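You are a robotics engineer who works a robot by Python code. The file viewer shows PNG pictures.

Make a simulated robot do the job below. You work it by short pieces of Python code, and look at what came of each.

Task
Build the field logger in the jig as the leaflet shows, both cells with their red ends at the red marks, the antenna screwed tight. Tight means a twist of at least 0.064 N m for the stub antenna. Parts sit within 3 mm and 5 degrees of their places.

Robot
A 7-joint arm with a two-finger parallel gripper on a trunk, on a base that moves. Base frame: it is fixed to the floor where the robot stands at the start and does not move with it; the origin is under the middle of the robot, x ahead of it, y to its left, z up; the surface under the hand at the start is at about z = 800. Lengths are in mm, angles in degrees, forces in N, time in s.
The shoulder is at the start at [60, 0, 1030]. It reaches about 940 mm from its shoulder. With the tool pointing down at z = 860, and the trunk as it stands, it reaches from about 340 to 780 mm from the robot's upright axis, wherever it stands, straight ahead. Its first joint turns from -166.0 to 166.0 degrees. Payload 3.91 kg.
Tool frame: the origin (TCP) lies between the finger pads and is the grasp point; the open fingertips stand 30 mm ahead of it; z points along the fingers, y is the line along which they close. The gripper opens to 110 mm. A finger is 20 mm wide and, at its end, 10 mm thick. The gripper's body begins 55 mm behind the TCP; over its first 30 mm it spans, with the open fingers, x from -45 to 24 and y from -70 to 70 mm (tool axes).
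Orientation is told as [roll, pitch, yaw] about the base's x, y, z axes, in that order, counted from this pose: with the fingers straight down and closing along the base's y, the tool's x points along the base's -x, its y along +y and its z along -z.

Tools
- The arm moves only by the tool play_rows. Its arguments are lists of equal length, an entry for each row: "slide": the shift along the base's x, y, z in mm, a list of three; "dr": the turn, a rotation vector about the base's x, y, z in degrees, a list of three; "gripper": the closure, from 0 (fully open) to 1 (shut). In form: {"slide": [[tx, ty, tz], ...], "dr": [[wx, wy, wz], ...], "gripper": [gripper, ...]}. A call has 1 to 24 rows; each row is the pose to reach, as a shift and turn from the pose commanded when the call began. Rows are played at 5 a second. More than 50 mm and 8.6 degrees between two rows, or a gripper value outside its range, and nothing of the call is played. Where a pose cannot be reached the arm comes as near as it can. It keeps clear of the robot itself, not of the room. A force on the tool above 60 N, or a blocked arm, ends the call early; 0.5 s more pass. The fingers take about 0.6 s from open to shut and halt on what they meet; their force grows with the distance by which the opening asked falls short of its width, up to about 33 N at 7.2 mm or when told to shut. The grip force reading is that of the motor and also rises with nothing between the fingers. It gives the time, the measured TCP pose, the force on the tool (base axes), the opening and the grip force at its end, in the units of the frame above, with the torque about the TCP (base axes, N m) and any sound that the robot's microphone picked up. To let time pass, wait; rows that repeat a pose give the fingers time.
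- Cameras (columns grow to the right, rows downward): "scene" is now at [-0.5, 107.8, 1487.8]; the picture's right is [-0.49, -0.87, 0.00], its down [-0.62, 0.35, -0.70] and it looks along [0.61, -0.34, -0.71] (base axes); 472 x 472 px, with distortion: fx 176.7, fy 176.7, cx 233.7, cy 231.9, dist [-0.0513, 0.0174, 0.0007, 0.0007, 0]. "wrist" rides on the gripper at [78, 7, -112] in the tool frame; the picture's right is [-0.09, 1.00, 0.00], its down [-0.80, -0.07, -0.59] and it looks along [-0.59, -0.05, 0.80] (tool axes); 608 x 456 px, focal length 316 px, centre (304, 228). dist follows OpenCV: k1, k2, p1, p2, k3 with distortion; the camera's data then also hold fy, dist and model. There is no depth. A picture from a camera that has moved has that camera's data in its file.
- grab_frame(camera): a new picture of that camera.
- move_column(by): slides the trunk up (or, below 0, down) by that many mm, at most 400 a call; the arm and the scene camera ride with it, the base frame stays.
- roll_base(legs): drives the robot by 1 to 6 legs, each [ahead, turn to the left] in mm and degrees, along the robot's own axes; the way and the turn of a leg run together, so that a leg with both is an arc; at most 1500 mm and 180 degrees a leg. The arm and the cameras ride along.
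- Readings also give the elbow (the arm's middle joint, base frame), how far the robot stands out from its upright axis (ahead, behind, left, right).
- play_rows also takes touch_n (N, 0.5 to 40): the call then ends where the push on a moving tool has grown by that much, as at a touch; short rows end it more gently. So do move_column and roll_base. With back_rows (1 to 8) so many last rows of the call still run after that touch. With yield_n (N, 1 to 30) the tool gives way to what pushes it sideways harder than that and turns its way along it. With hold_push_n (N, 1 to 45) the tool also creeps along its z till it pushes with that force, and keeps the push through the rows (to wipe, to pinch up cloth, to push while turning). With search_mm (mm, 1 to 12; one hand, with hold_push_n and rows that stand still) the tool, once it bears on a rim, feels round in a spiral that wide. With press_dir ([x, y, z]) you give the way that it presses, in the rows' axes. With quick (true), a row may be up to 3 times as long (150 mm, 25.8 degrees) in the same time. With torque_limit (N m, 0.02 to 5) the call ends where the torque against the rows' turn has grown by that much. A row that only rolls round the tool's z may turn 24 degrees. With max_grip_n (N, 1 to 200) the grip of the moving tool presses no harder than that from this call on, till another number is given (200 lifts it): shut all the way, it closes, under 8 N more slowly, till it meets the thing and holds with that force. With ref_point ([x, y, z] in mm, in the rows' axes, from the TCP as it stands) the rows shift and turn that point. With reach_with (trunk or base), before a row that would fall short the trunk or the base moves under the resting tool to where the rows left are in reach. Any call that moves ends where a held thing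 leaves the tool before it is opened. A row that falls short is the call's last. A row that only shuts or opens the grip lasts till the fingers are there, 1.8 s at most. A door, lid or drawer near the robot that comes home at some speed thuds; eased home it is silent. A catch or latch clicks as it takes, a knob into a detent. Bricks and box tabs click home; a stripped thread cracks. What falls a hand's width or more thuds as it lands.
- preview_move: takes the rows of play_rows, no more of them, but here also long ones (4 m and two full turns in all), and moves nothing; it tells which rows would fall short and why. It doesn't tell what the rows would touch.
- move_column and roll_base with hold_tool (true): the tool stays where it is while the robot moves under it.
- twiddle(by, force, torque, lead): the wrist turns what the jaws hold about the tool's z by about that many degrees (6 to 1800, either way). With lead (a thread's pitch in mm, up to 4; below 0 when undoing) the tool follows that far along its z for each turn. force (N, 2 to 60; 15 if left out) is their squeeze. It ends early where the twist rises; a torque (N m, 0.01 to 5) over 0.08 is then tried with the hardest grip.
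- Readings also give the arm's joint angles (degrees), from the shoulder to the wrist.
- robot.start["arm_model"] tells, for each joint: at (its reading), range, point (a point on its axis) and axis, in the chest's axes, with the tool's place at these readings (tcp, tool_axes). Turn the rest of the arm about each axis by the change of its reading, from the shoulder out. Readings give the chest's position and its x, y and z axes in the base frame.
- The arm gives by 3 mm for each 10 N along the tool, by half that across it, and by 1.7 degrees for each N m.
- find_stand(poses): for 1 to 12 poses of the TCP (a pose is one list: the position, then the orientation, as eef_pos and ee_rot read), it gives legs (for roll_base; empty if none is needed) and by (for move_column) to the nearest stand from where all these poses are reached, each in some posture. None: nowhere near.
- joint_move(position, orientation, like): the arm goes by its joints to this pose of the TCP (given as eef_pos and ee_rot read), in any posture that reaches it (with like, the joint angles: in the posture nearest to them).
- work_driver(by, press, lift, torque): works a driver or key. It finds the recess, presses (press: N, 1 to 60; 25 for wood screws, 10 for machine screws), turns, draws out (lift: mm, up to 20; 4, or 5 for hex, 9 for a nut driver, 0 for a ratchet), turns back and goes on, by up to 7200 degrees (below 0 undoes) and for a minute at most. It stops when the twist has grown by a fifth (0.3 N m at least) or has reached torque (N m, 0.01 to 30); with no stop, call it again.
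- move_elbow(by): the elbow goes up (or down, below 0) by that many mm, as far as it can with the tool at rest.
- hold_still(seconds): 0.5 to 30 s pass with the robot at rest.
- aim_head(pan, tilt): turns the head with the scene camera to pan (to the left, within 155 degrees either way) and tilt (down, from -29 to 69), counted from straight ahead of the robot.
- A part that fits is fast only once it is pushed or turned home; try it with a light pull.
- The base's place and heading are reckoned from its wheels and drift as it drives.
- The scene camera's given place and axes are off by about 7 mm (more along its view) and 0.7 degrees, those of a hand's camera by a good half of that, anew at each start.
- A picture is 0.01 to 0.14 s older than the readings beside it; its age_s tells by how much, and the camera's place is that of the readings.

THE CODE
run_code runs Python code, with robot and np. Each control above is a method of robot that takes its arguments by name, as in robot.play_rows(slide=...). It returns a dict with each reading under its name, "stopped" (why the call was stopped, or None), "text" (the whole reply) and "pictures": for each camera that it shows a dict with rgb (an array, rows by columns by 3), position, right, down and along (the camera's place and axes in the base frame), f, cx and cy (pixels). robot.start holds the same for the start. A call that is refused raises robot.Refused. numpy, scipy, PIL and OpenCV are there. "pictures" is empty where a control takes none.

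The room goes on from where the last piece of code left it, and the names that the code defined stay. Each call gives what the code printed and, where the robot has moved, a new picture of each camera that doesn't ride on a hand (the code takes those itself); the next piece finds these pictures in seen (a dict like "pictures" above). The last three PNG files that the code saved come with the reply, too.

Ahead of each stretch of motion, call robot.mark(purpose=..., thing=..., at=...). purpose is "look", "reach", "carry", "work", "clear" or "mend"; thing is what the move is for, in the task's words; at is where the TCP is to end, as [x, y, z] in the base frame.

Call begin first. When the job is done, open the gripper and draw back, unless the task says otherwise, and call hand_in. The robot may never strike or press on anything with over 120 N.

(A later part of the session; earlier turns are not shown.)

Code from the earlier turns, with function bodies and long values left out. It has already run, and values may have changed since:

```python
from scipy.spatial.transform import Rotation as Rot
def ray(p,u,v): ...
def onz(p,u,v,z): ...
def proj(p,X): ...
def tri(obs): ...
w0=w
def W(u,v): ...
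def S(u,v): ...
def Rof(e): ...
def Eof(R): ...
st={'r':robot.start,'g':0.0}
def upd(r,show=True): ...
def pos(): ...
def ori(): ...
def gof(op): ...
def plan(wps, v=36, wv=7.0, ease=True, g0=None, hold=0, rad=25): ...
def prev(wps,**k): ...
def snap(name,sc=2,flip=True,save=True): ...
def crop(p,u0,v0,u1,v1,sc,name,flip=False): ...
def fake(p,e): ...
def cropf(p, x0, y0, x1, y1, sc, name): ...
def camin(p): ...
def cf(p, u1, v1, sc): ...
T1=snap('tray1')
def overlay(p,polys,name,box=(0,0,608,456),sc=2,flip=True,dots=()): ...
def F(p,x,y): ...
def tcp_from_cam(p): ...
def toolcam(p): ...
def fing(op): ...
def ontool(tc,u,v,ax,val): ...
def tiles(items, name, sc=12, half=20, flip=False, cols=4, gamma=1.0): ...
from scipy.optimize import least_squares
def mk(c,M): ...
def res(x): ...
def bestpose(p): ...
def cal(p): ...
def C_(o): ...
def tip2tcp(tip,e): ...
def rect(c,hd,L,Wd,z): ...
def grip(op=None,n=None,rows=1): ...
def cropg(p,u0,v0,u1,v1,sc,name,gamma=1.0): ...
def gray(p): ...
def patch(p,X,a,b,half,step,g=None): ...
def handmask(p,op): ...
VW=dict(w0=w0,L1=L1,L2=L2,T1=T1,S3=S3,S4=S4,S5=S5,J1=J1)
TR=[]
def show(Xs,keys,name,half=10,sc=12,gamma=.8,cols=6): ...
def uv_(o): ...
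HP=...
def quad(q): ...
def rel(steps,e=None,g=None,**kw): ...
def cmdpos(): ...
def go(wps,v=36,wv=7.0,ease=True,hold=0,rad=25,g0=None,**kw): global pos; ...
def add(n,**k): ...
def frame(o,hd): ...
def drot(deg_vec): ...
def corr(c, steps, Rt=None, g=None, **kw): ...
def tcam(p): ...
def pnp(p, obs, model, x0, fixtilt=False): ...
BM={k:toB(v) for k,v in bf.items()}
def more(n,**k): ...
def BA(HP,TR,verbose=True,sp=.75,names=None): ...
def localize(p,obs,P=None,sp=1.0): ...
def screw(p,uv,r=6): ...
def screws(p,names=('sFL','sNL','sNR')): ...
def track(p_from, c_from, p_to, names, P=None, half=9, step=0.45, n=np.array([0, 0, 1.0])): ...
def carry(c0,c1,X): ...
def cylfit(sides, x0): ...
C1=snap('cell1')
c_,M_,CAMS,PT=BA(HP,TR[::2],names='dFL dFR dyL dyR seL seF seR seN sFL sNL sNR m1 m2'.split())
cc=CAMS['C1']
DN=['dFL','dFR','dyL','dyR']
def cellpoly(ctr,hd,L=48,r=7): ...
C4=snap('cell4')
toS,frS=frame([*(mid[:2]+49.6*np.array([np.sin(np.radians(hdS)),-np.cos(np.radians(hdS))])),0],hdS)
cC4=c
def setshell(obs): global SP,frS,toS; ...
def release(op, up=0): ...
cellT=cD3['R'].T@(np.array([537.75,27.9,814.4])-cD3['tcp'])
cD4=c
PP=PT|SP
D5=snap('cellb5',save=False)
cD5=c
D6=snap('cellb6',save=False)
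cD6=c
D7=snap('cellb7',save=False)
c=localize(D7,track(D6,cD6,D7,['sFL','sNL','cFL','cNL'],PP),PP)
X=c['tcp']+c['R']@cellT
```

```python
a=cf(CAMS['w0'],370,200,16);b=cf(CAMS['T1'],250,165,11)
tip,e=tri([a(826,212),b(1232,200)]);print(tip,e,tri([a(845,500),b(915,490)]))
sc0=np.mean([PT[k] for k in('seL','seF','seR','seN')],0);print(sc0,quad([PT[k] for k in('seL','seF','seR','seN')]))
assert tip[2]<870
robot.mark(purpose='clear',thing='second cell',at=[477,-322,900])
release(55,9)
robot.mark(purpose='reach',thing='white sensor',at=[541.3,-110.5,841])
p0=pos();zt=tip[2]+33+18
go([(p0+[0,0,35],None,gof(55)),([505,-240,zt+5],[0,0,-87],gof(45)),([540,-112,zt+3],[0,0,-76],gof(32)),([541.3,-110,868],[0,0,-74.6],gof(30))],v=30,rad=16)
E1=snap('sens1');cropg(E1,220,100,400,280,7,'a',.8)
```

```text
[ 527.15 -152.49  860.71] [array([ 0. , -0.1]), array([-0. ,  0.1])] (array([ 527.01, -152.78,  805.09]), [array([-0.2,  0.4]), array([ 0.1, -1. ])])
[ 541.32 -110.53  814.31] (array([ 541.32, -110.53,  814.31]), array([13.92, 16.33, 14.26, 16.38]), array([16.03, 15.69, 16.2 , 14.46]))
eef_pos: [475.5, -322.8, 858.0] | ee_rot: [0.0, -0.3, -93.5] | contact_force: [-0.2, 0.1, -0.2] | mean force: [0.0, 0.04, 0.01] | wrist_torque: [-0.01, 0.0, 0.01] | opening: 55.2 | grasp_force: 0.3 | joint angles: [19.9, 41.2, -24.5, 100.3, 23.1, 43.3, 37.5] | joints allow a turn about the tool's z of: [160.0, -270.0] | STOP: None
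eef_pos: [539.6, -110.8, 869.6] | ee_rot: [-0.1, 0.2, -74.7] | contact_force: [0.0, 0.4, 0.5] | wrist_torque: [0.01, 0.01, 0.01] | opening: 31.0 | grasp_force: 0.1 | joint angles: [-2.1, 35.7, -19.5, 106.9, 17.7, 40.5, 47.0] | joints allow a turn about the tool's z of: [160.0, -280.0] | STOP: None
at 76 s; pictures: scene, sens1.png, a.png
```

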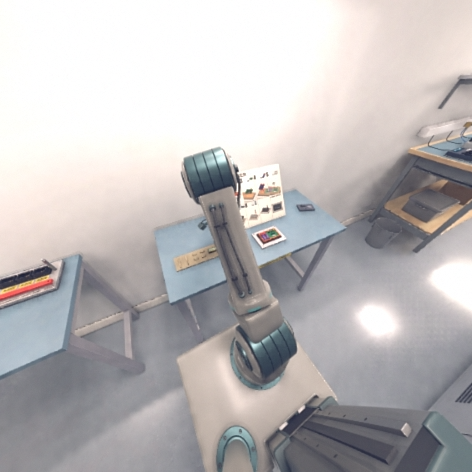

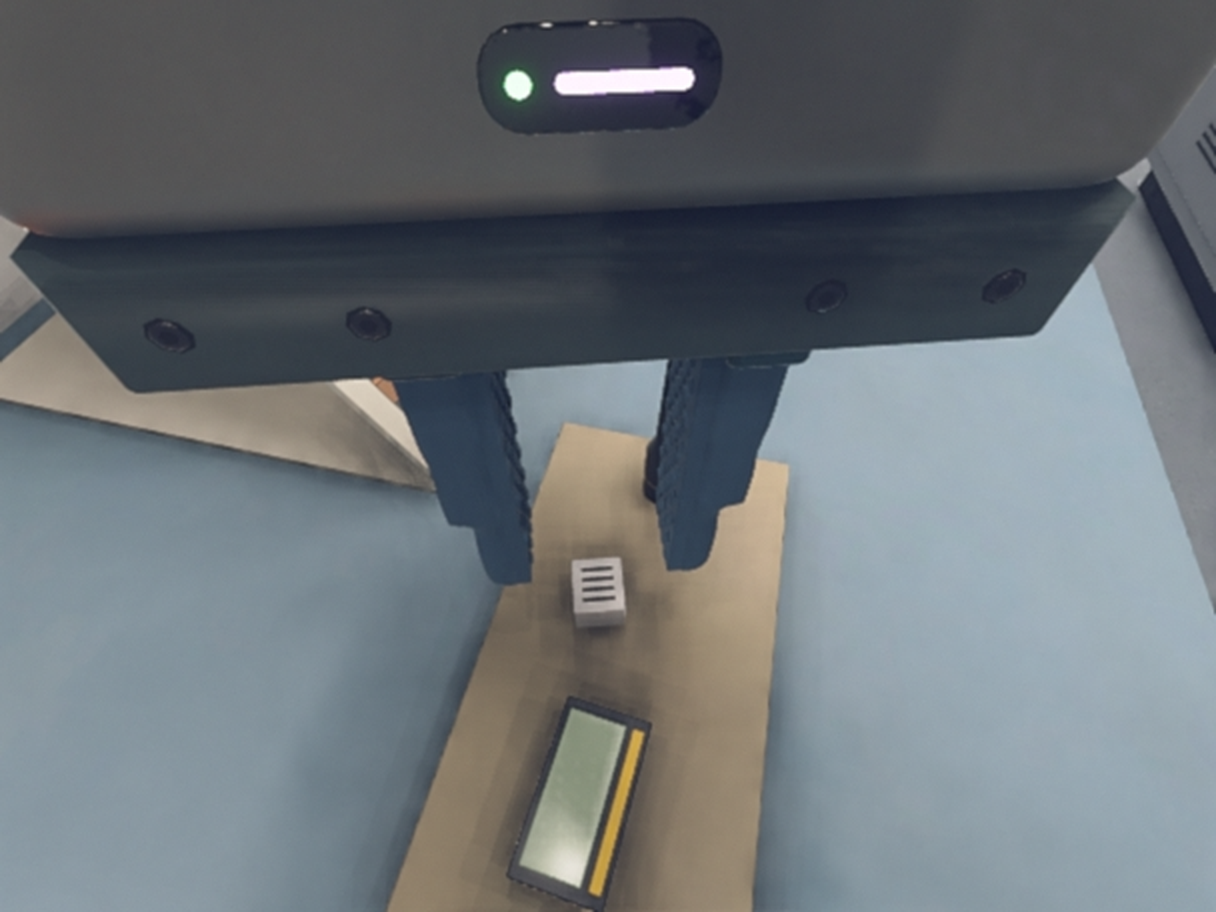

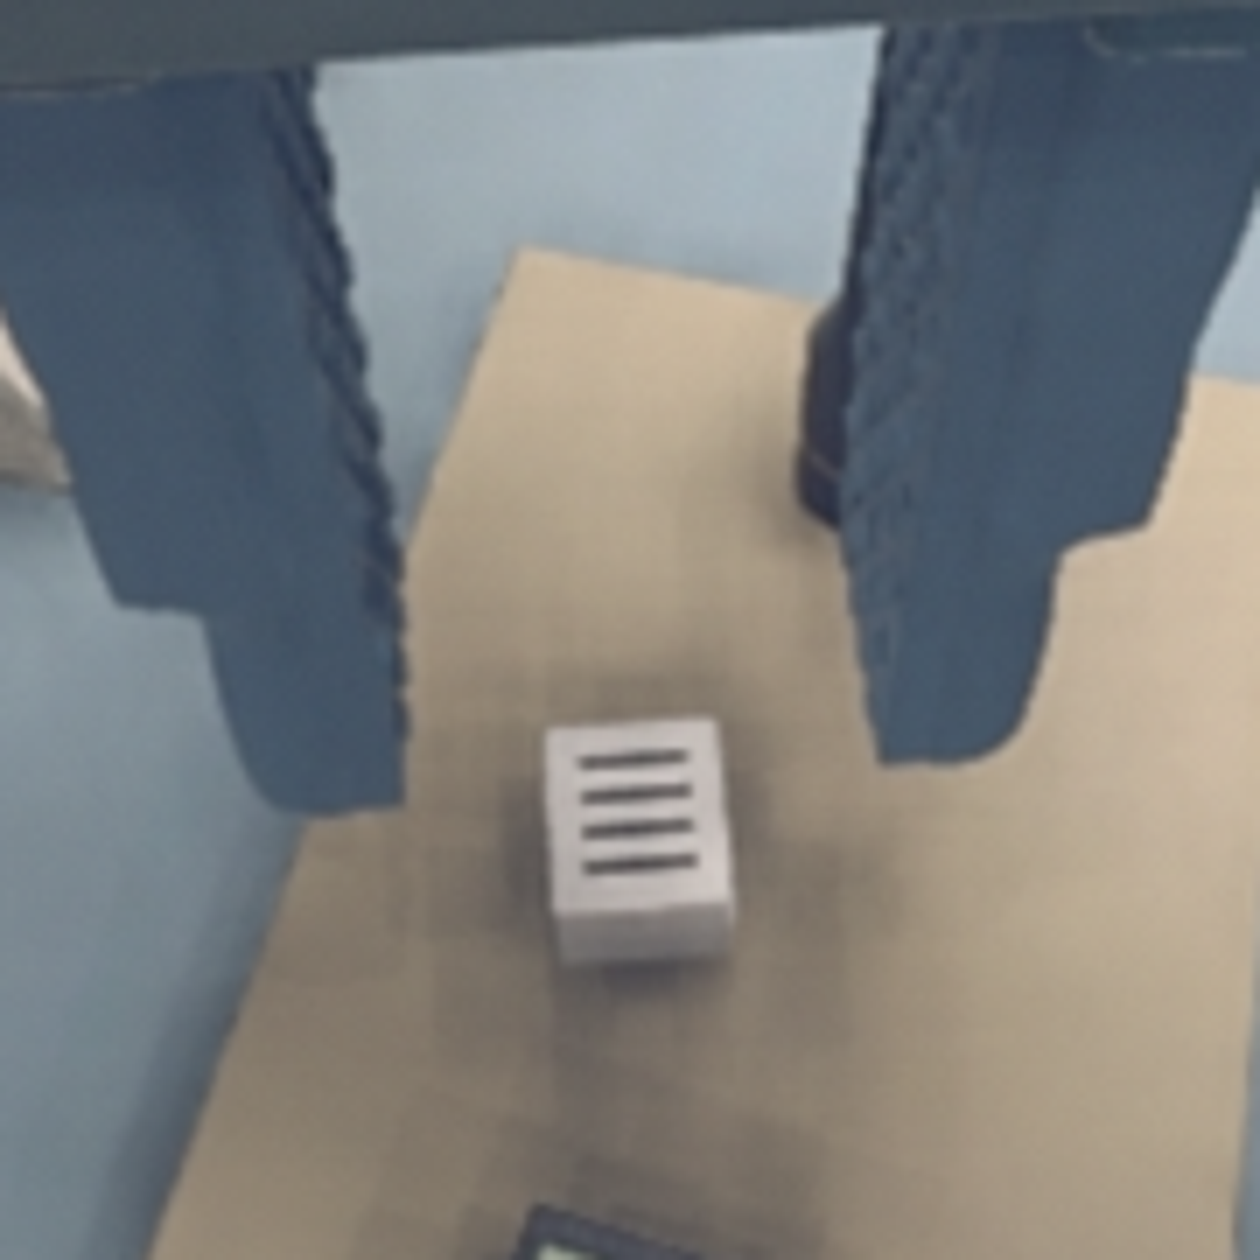

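```python
VW['E1']=E1;q=cf(E1,400,280,7)
more('seL',E1=q(552,914));more('seF',E1=q(544,729));more('seR',E1=q(718,717));more('seN',E1=q(735,902));more('trayFR',E1=q(520,245))
o=track(C1,cc,E1,DN);print({k:uv_(v) for k,v in o.items()})
for k,v in o.items(): more(k,E1=v)
more('trayNR',E1=F(E1,788.5,464))
c_,M_,CAMS,PT=BA(HP,TR[::2],names='dFL dFR dyL dyR seL seF seR seN trayFR trayNR'.split())
cT2,cM2=c_,M_
c=cE1=CAMS['E1'];q=cf(c,400,280,7)
sq=[PT[k] for k in('seL','seF','seR','seN')];print(quad(sq),c['tcp'],Eof(c['R']))
for z in(801.5,802.5,803.5): print(z,onz(*q(562,964),z),onz(*q(730,952),z))
cropg(E1,275,0,360,115,11,'a',.7)
```

```text
lost dyL 0.6315552
lost dyR 0.7750658
{'dFL': (np.float64(348.4155654882833), np.float64(23.283994469915598)), 'dFR': (np.float64(322.27730496919247), np.float64(102.29706781244805))}
mount [  75.79    4.43 -107.89] [ 0.11 -0.05  0.27  9.28] cost 30.375237682281696 455 finger 0.6535212303932383
B1 [ 0.1  -1.1  -0.02 -0.    0.   -0.08] rms 0.13
C1 [ 0.3   0.33 -0.18  0.01 -0.    0.01] rms 0.13
E1 [ 0.37  1.19 -0.54  0.03 -0.02 -0.02] rms 0.16
J1 [ 0.03  1.05 -0.27 -0.   -0.    0.01] rms 0.13
J3 [0.1  0.64 0.59 0.   0.02 0.07] rms 0.18
L1 [-0.33  0.12  0.12 -0.01  0.02  0.05] rms 0.06
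L2 [-0.22 -0.26 -0.27  0.01  0.02 -0.02] rms 0.09
P1 [-0.05 -0.36 -0.72 -0.   -0.02 -0.05] rms 0.15
S3 [ 0.44 -0.35  0.43 -0.04 -0.    0.05] rms 0.22
S4 [ 0.01 -0.33  0.09  0.    0.01 -0.  ] rms 0.16
S5 [-0.61  0.47 -0.25  0.01  0.   -0.03] rms 0.12
T1 [-0.18 -1.05  0.28 -0.07  0.01  0.04] rms 0.16
w0 [ 0.02 -0.26  0.78 -0.03 -0.03  0.04] rms 0.16
trayFR [ 565.35 -175.22  803.21]
trayNR [ 486.29 -170.37  803.09]
dFL [546.22 -43.04 814.26]
dFR [541.82 -77.32 814.35]
dyL [527.29 -40.48 814.41]
dyR [522.71 -74.82 814.47]
seL [ 545.95 -101.25  814.33]
seF [ 550.03 -116.59  814.62]
seR [ 536.26 -120.31  814.51]
seN [ 532.35 -104.87  813.88]
(array([ 541.15, -110.76,  814.33]), array([14.09, 15.87, 14.27, 15.94]), array([14.92, 14.9 , 15.14, 14.21])) [ 541.29 -110.63  869.5 ] [ -0.11   0.22 -74.75]
801.5 [ 545.95 -102.27  801.5 ] [ 532.47 -105.71  801.5 ]
802.5 [ 545.84 -101.9   802.5 ] [ 532.44 -105.32  802.5 ]
803.5 [ 545.73 -101.53  803.5 ] [ 532.4  -104.93  803.5 ]
at 76 s; pictures: a.png
```

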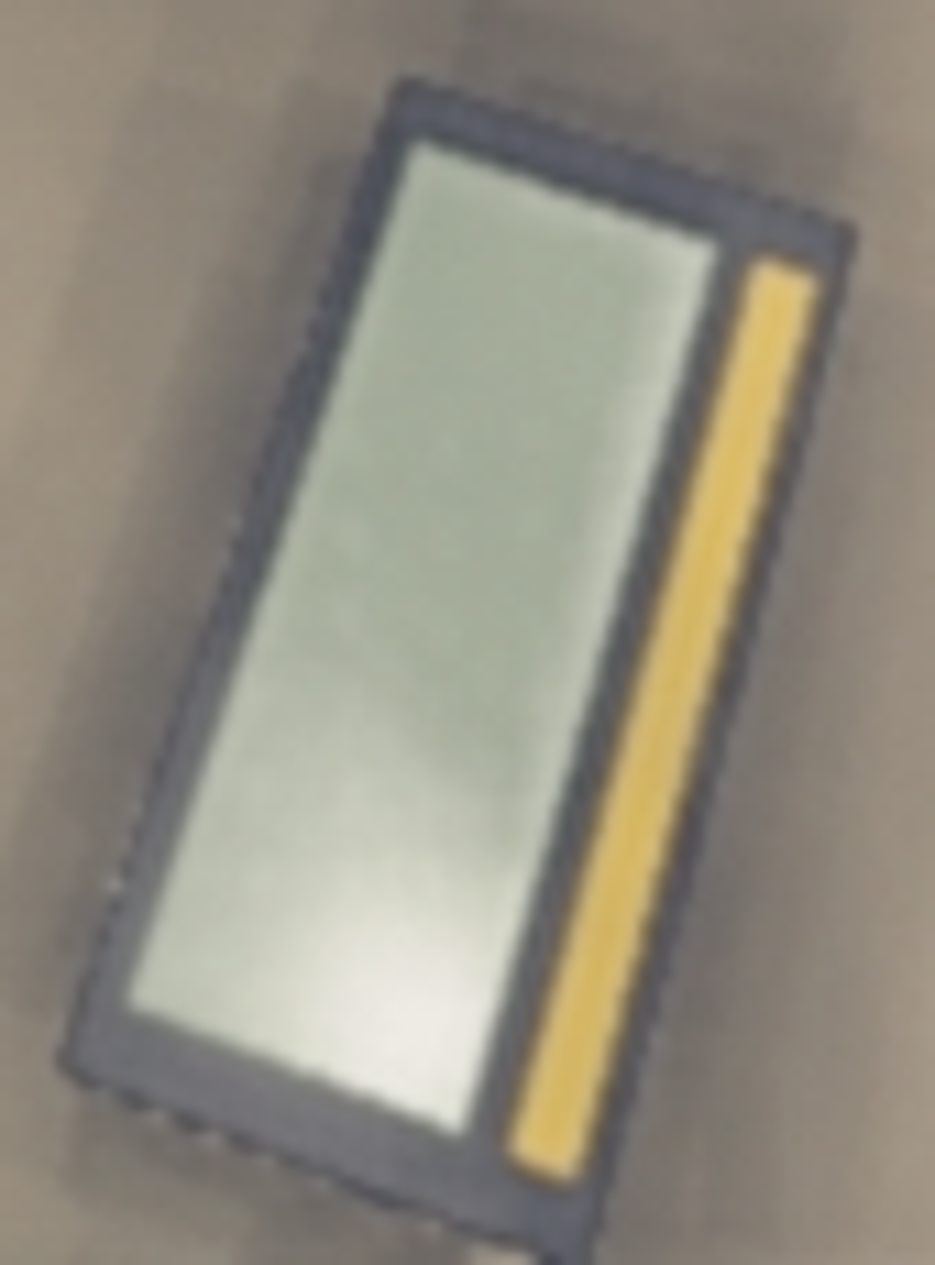

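```python
sc0=np.mean(sq,0);tg=np.r_[sc0[:2],842.8]
corr(c,[tg+[0,0,10],tg],[0,0,-75.2],gof(22),v=7,rad=3,touch_n=4)
E2=snap('sens2',save=False)
SN=['seL','seF','seR','seN','dFR','trayFR']
c=localize(E2,track(E1,cE1,E2,SN,half=7));cE2=c
print(c['tcp']-tg)
if abs(c['tcp']-tg).max()<1.3 and st['r']['stopped'] is None:
    grip(n=22)
E3=snap('sens3',save=False);cropg(E3,250,140,370,250,11,'a',.8)
```

```text
eef_pos: [540.8, -110.3, 843.3] | ee_rot: [0.1, -0.1, -75.1] | contact_force: [-0.4, -0.2, -0.6] | wrist_torque: [0.04, 0.0, 0.01] | opening: 22.4 | grasp_force: 0.1 | joint angles: [-1.4, 38.4, -18.5, 107.5, 19.1, 36.9, 46.5] | joints allow a turn about the tool's z of: [160.0, -280.0] | STOP: None
lost trayFR 0.6257907
loc [-0.26  0.09  1.25  0.02  0.07  0.08] max px 5.41 tcp [ 542.03 -110.51  844.  ] [  0.09  -0.07 -75.08]
[0.88 0.24 1.2 ]
eef_pos: [540.9, -110.3, 843.1] | ee_rot: [0.1, -0.1, -75.1] | contact_force: [-0.1, -0.5, -0.5] | mean force: [-0.25, -0.13, -0.04] | wrist_torque: [0.01, 0.05, -0.04] | opening: 13.4 | grasp_force: 21.7 | joint angles: [-1.4, 38.5, -18.5, 107.5, 19.1, 36.9, 46.5] | joints allow a turn about the tool's z of: [160.0, -280.0] | STOP: None
at 79 s; pictures: scene, a.png
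```

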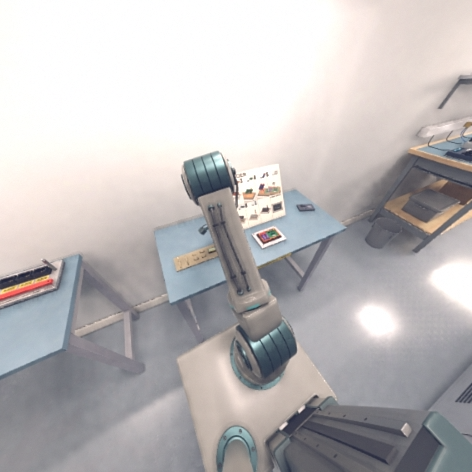

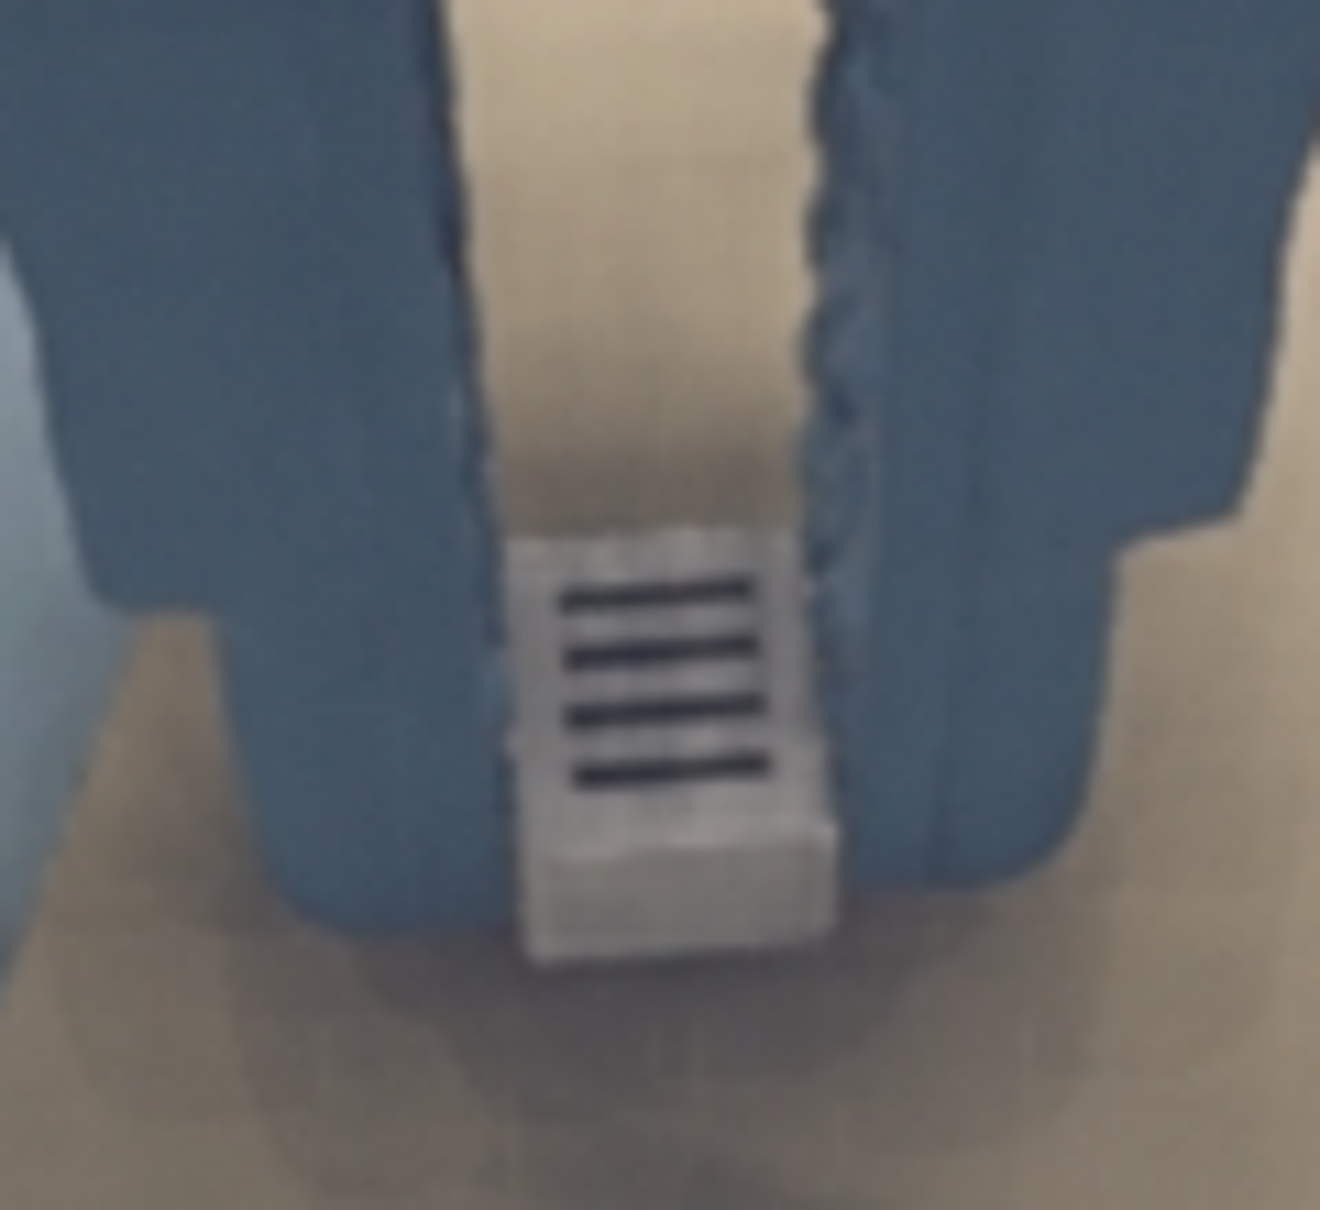

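```python
qq=cf(cE1,360,115,11)
PX=dict(a=onz(*qq(412,140),814.4),b=onz(*qq(720,240),814.4),c=onz(*qq(755,258),814.4),d=onz(*qq(820,280),814.4),e=PT['trayNR'],f=PT['trayFR'])
o=track(E1,cE1,E3,list(PX),PX);c=localize(E3,o,PX);cE3=c
q=cf(c,370,250,11)
top=onz(*q(666,682),814.35);print(top,[onz(*q(*xy),814.35) for xy in[(503,537),(802,524),(838,830),(520,858)]],onz(*q(530,968),803.2),onz(*q(835,942),803.2))
print(quad([onz(*q(*xy),814.35) for xy in[(503,537),(802,524),(838,830),(520,858)]]))
sensT=c['R'].T@(top-c['tcp']);print(sensT)
# board in the shell, from the last picture with the cell in hand
def boardfit(c,obs):
    global toW,frW
    A=np.array([BM[k][:2] for k in obs]);Bw=np.array([onz(*v,820.9+BM[k][2])[:2] for k,v in obs.items()])
    def f(x):
        a=np.radians(x[2]);R=np.array([[np.cos(a),-np.sin(a)],[np.sin(a),np.cos(a)]]);return (A@R.T+x[:2]-Bw).ravel()
    s=least_squares(f,[453,-378,-3.5]);toW,frW=frame([*s.x[:2],820.9],s.x[2]);print('board',s.x,s.fun.round(1));return s.x
q=cf(cD4,420,280,6)
bw=boardfit(cD4,dict(d1=q(443,221),d2=q(441,192),d3=q(441,165),d4=q(440,138),chip=q(511,171),canNL=q(816,241),canFR=q(730,132)))
print([toW(onz(*q(*xy),825.8)) for xy in[(500,272),(673,165)]],frW([35.2,13.1,0]))
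```

```text
loc [-0.62  0.03 -1.61  0.    0.2  -0.41] max px 2.3 tcp [ 541.75 -110.52  840.94] [ -0.04  -0.06 -75.58]
[ 541.52 -110.18  814.35] [array([ 550.08, -116.37,  814.35]), array([ 536.8 , -119.23,  814.35]), array([ 533.03, -104.25,  814.35]), array([ 546.21, -100.77,  814.35])] [ 546.28 -100.86  803.2 ] [ 532.86 -104.33  803.2 ]
(array([ 541.53, -110.16,  814.35]), array([16.07, 13.58, 15.45, 13.63]), array([13.93, 12.17, 14.14, 14.78]))
[ 0.41 -0.12 26.59]
board [ 453.13 -377.3    -3.95] [ 0.3  0.1  0.2  0.3  0.2  0.   0.   0.  -0.4 -0.4  0.1  0.4 -0.4 -0.5]
[array([34.86, 12.93,  4.9 ]), array([16.14,  0.04,  4.9 ])] [ 489.15 -366.66  820.9 ]
at 79 s; pictures: none, as the robot has not moved
```

```python
print({k:(np.array(uv_(v)).round(1),(proj(c,PX[k])[0]-uv_(v)).round(1)) for k,v in o.items()})
overlay(cal(E3),[],'a',dots=list(PX.values()))
```

```text
{'a': (array([321.8, 119.6]), array([0.9, 0.2])), 'b': (array([289.2, 110.1]), array([ 0.3, -0.2])), 'c': (array([285.6, 108.3]), array([ 0.2, -0.1])), 'd': (array([278.6, 106. ]), array([ 0.1, -0. ])), 'e': (array([202.8, 250.1]), array([-0.1,  1.1])), 'f': (array([330.5, 273.2]), array([-2.3, -1.1]))}
at 79 s; pictures: a.png
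```

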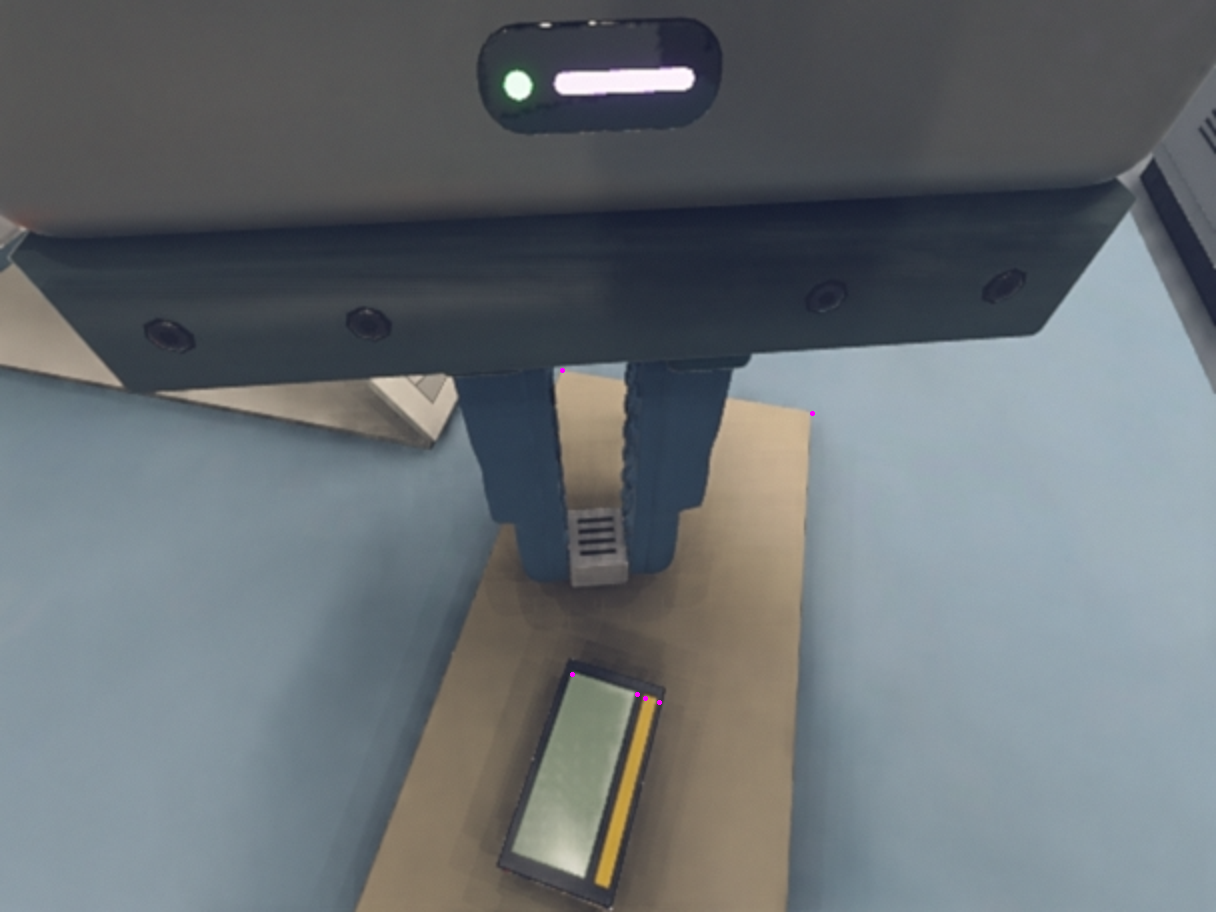

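```python
PX.pop('f');PX['g']=onz(*qq(127,1005),814.4);PX['h']=onz(*qq(465,1138),814.4);PX['i']=onz(*qq(578,1185),814.4)
o=track(E1,cE1,E3,list(PX),PX);c=localize(E3,o,PX);cE3=c
q=cf(c,370,250,11)
top=onz(*q(666,682),814.35);print(top,onz(*q(530,968),803.2),onz(*q(835,942),803.2))
print(quad([onz(*q(*xy),814.35) for xy in[(503,537),(802,524),(838,830),(520,858)]]), [np.degrees(np.arctan2(*(onz(*q(*a),814.35)-onz(*q(*b),814.35))[1::-1])) for a,b in[((558,602),(755,589)),((572,778),(772,764))]])
sensT=c['R'].T@(top-c['tcp']);print(sensT)
e=[0,0,-93.4];tg=frW([35.0,13.0,11+5+14])-Rof(e)@sensT;print(tg)
robot.mark(purpose='carry',thing='sensor onto its socket on the board',at=(tg-[0,0,19]).tolist())
p0=pos()
go([(p0+[0,1,45],None),([538,-112,918],None),([505,-270,915],[0,0,-88]),(tg+[0,6,14],e),(tg,e)],v=30,rad=14)
E4=snap('sens4');cropg(E4,220,90,400,280,7,'a',.7)
```

```text
loc [-0.45  0.76  0.48  0.05 -0.01 -0.14] max px 0.37 tcp [ 541.92 -109.79  843.03] [  0.17  -0.07 -75.3 ]
[ 542.03 -110.59  814.35] [ 546.84 -101.03  803.2 ] [ 533.23 -104.59  803.2 ]
(array([ 542.04, -110.57,  814.35]), array([16.32, 13.79, 15.69, 13.84]), array([14.2 , 12.31, 14.41, 14.95])) [np.float64(13.7613630785097), np.float64(13.874271071295036)]
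[-0.76 -0.19 28.68]
[ 489.18 -365.99  879.58]
eef_pos: [488.5, -365.3, 879.1] | ee_rot: [0.2, 0.0, -93.2] | contact_force: [-0.6, 0.5, -1.1] | wrist_torque: [-0.04, 0.03, -0.03] | opening: 13.4 | grasp_force: 22.0 | joint angles: [23.8, 43.7, -24.6, 91.2, 22.3, 49.9, 36.4] | joints allow a turn about the tool's z of: [160.0, -270.0] | STOP: None
at 82 s; pictures: scene, sens4.png, a.png
```

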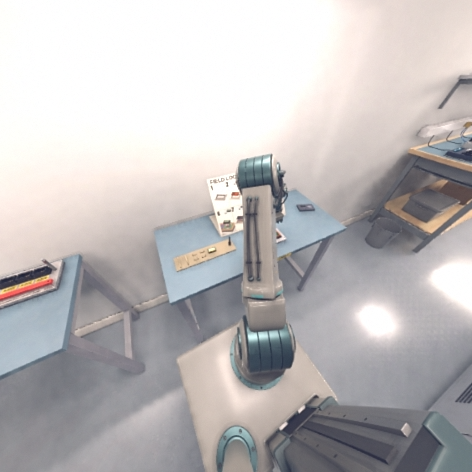

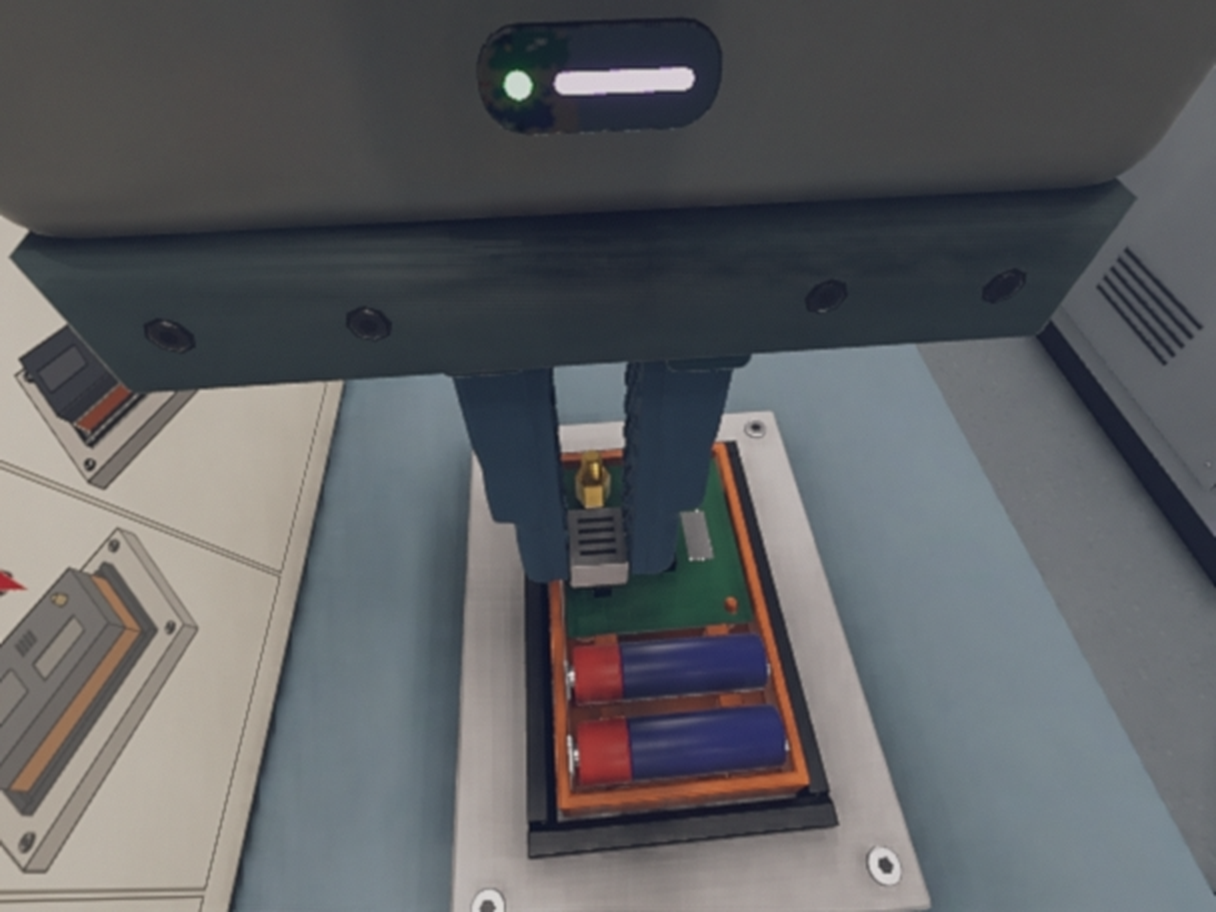

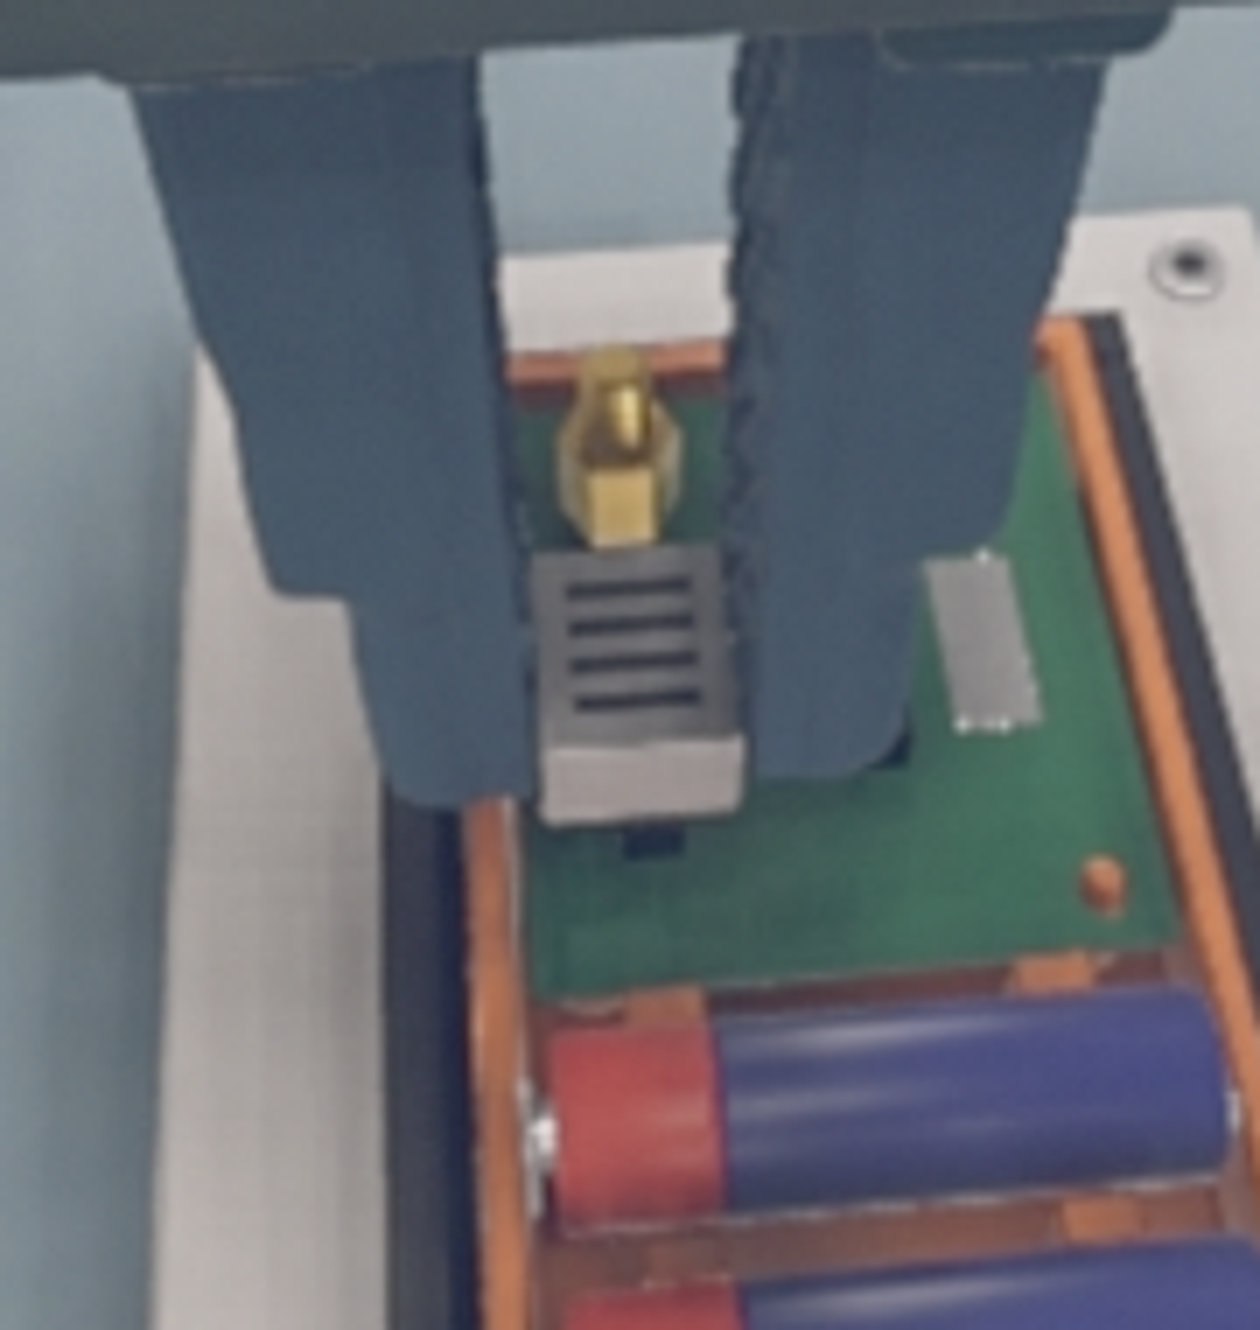

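```python
o=screws(E4,('sNL','sNR'));o.update(cNR=F(E4,773,411.5))
o.update(track(C4,cC4,E4,['sNL','sNR'],PP))
c=localize(E4,o,PP);cE4=c;q=cf(c,400,280,7)
bw=boardfit(c,dict(sNLb=q(623,862),canNL=q(1043,720),canFR=q(925,563),NL=q(1180,944)) if False else dict(canNL=q(1043,720),canFR=q(925,563),NL=q(1180,944)))
print('socket foot',toW(onz(*q(623,862),820.9)),toW(onz(*q(686,857),820.9)),'board edge',toW(onz(*q(535,1002),820.9)),toW(onz(*q(1180,944),820.9)))
print('sma',toW(onz(*q(613,368),841.2)))
X=c['tcp']+c['R']@sensT;print('sensor top',X,toW(X),toW(onz(*q(634,644),X[2])),toW(onz(*q(543,827),X[2]-11.1)),toW(onz(*q(742,812),X[2]-11.1)))
f1,f2=onz(*q(623,862),820.9),onz(*q(686,857),820.9);print(f1,f2)
a,b=onz(*q(535,1002),820.9),onz(*q(1180,944),820.9);print('board hd',np.degrees(np.arctan2(*(a-b)[1::-1])))
a,b=onz(*q(543,827),X[2]-11.1),onz(*q(742,812),X[2]-11.1);print('sensor hd',np.degrees(np.arctan2(*(a-b)[1::-1])))
```

```text
lost sNR 0.7992378
loc [ 1.08  0.54 -0.37  0.03 -0.02  0.05] max px 0.17 tcp [ 490.11 -365.43  878.37] [  0.18   0.04 -93.21]
board [ 453.64 -377.57   -2.81] [ 0.1  0.6 -0.  -0.3 -0.1 -0.2]
socket foot [37.34 16.68  0.  ] [32.3  16.75  0.  ] board edge [45.04 27.42  0.  ] [-5.27 27.78  0.  ]
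sma [ 34.86 -17.25  20.3 ]
sensor top [ 489.97 -366.17  849.7 ] [35.73 13.17 28.8 ] [35.72 13.17 28.8 ] [43.18 21.23 17.7 ] [28.79 21.49 17.7 ]
[ 491.75 -362.75  820.9 ] [ 486.72 -362.42  820.9 ]
board hd -3.2219059712932094
sensor hd -3.857471663340395
at 82 s; pictures: none, as the robot has not moved
```

```python
sockW=frW([34.8,12.7,0]);print(sockW)
rel([[-1.05,-.5,-10.5]],v=3.5,touch_n=4)
E5=snap('sens5',save=False)
PB=PP|dict(canNL=frW(BM['canNL']),canFR=frW(BM['canFR']),pin=onz(*q(1103,885),822.5),bNL=frW(BM['NL']))
LN=['sNL','sNR','cNR','canNL','canFR','pin','rNL','rFL']
c=localize(E5,track(E4,cE4,E5,LN,PB),PB);cE5=c
X=c['tcp']+c['R']@sensT;print('sensor top',X,toW(X))
cropg(E5,220,90,400,280,7,'a',.7)
```

```text
[ 489.02 -366.59  820.9 ]
eef_pos: [488.4, -365.5, 867.8] | ee_rot: [0.2, 0.0, -93.1] | contact_force: [-0.1, -0.4, 0.0] | wrist_torque: [0.0, -0.01, 0.03] | opening: 13.4 | grasp_force: 22.1 | joint angles: [24.0, 44.5, -24.2, 91.5, 22.6, 48.8, 36.1] | joints allow a turn about the tool's z of: [160.0, -270.0] | STOP: None
loc [ 0.23  1.5   2.25  0.05 -0.17 -0.03] max px 6.1 tcp [ 489.91 -364.97  870.64] [  0.4    0.02 -93.19]
sensor top [ 489.88 -365.72  841.97] [35.61 13.62 21.07]
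at 84 s; pictures: scene, a.png
```

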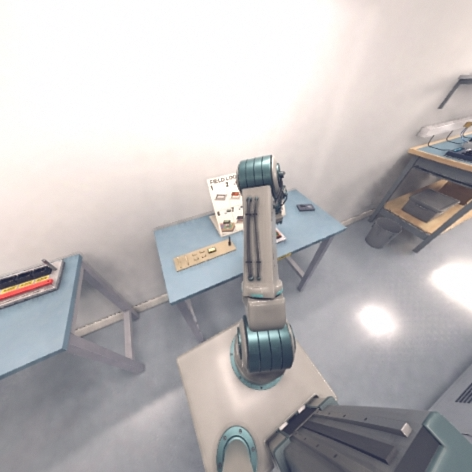

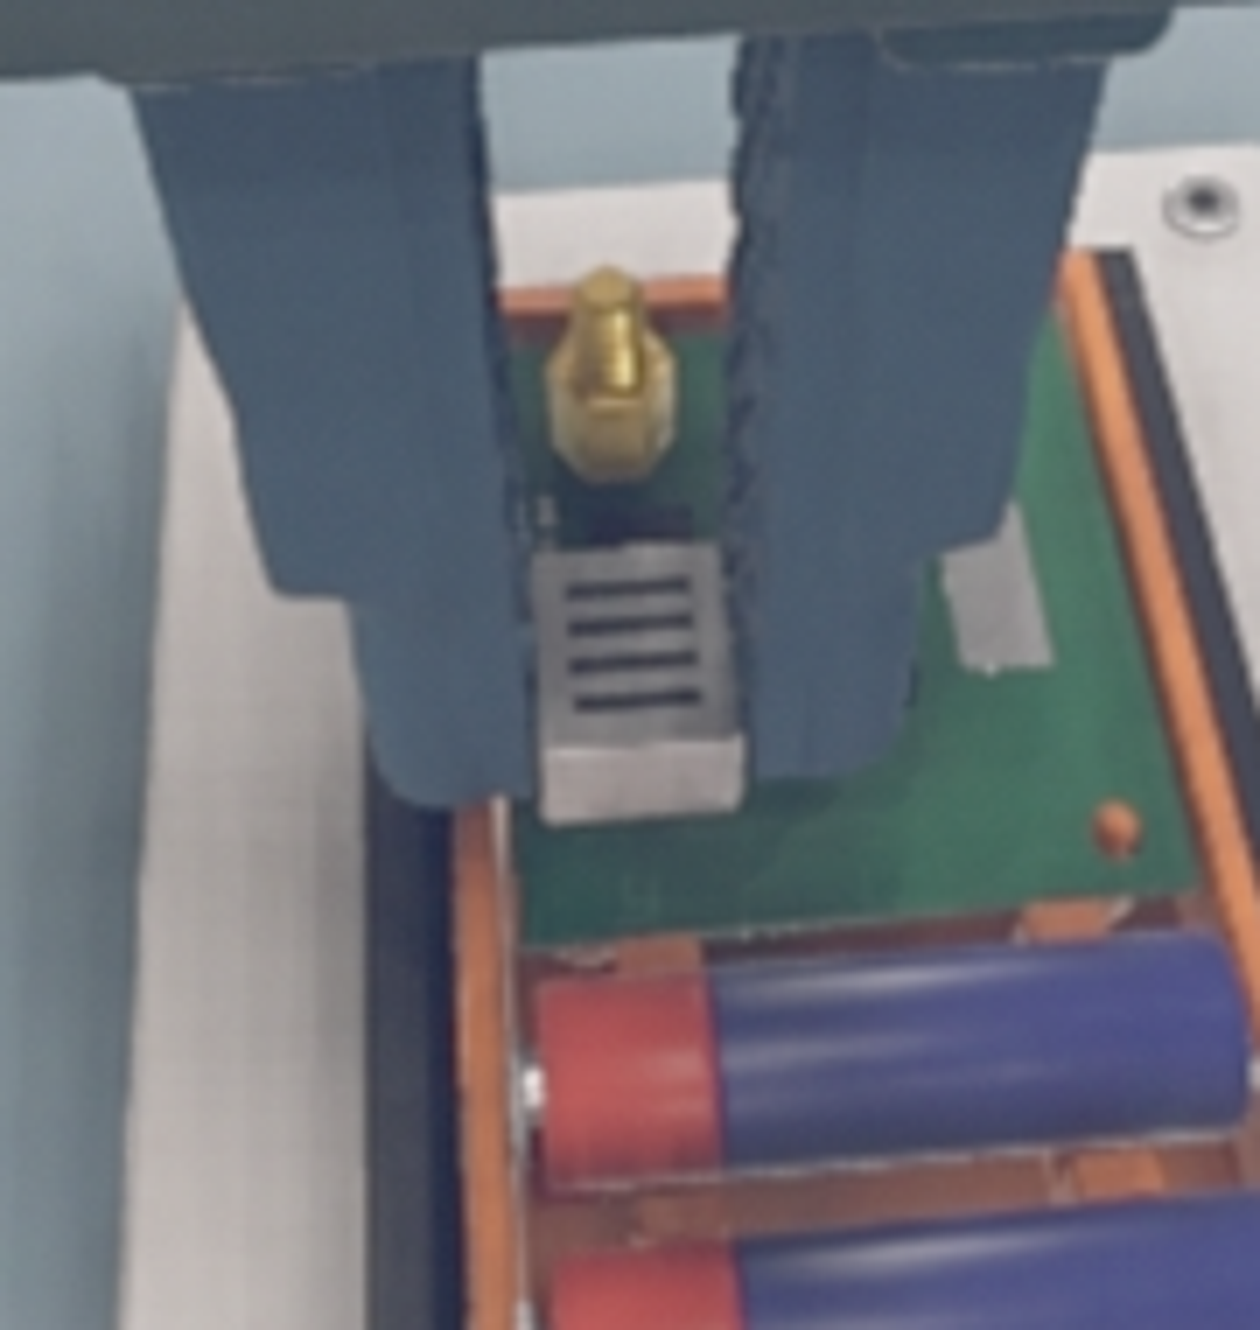

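```python
def localize(p,obs,P=None,sp=1.2):
    P=PT if P is None else P;obs=dict(obs);t0,R0_=bestpose(p)
    def cam(x):
        R=Rot.from_rotvec(np.radians(x[3:])).as_matrix()@R0_;t=t0+x[:3];q=mk(t+R@cT2,R@cM2);q.update(tcp=t,R=R,rgb=p['rgb']);return q
    while True:
        X=np.array([P[k] for k in obs]);uv=np.array([uv_(o) for o in obs.values()])
        s=least_squares(lambda x:np.r_[((proj(cam(x),X)-uv)/.35).ravel(),x[:3]/sp,x[3:]/.1],np.zeros(6),loss='soft_l1',f_scale=1.5)
        q=cam(s.x);e=np.abs(proj(q,X)-uv).max(1)
        if e.max()<.9 or len(obs)<=3: break
        k=list(obs)[e.argmax()];print('drop',k,e.max().round(1));obs.pop(k)
    print('loc',s.x,'n',len(obs),'max px',e.max().round(2),'tcp',q['tcp'],Eof(q['R']));return q
LN=['sNL','sNR','cNR','canNL','pin','rNL','rFL']
c=localize(E5,track(E4,cE4,E5,LN,PB),PB);cE5=c
X=c['tcp']+c['R']@sensT;print('sensor top',X,toW(X))
```

```text
loc [ 0.03  1.5   0.58  0.04 -0.   -0.  ] n 7 max px 0.47 tcp [ 489.71 -364.97  868.98] [  0.23   0.01 -93.17]
sensor top [ 489.59 -365.72  840.3 ] [35.33 13.6  19.4 ]
at 84 s; pictures: none, as the robot has not moved
```

```python
rel([[-.7,-1.1,-2],[-.7,-1.1,-6]],v=1.2,rad=.3,ease=False,touch_n=5)
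E6=snap('sens6',save=False)
c=localize(E6,track(E5,cE5,E6,LN,PB),PB);cE6=c
X=c['tcp']+c['R']@sensT;print('sensor top',X,toW(X))
cropg(E6,220,90,400,280,7,'a',.7)
```

```text
eef_pos: [486.5, -366.6, 862.3] | ee_rot: [0.2, 0.0, -93.1] | contact_force: [0.8, 0.2, 0.7] | wrist_torque: [0.0, -0.02, -0.01] | opening: 13.4 | grasp_force: 21.6 | joint angles: [24.3, 44.9, -24.1, 91.5, 22.8, 48.4, 35.8] | joints allow a turn about the tool's z of: [160.0, -270.0] | stopped in row 6: the force on the tool changed by as much as was asked; the commanded pose now lies on the row's line, as far along as the tool got | STOP: stopped in row 6: the force on the tool changed by as much as was asked; the commanded pose now lies on the row's line, as far along as the tool got
loc [ 1.4   1.24  0.66 -0.01 -0.01 -0.05] n 7 max px 0.41 tcp [ 488.99 -366.39  864.31] [  0.17   0.03 -93.18]
sensor top [ 488.84 -367.13  835.64] [34.65 12.15 14.74]
at 86 s; pictures: scene, a.png
```

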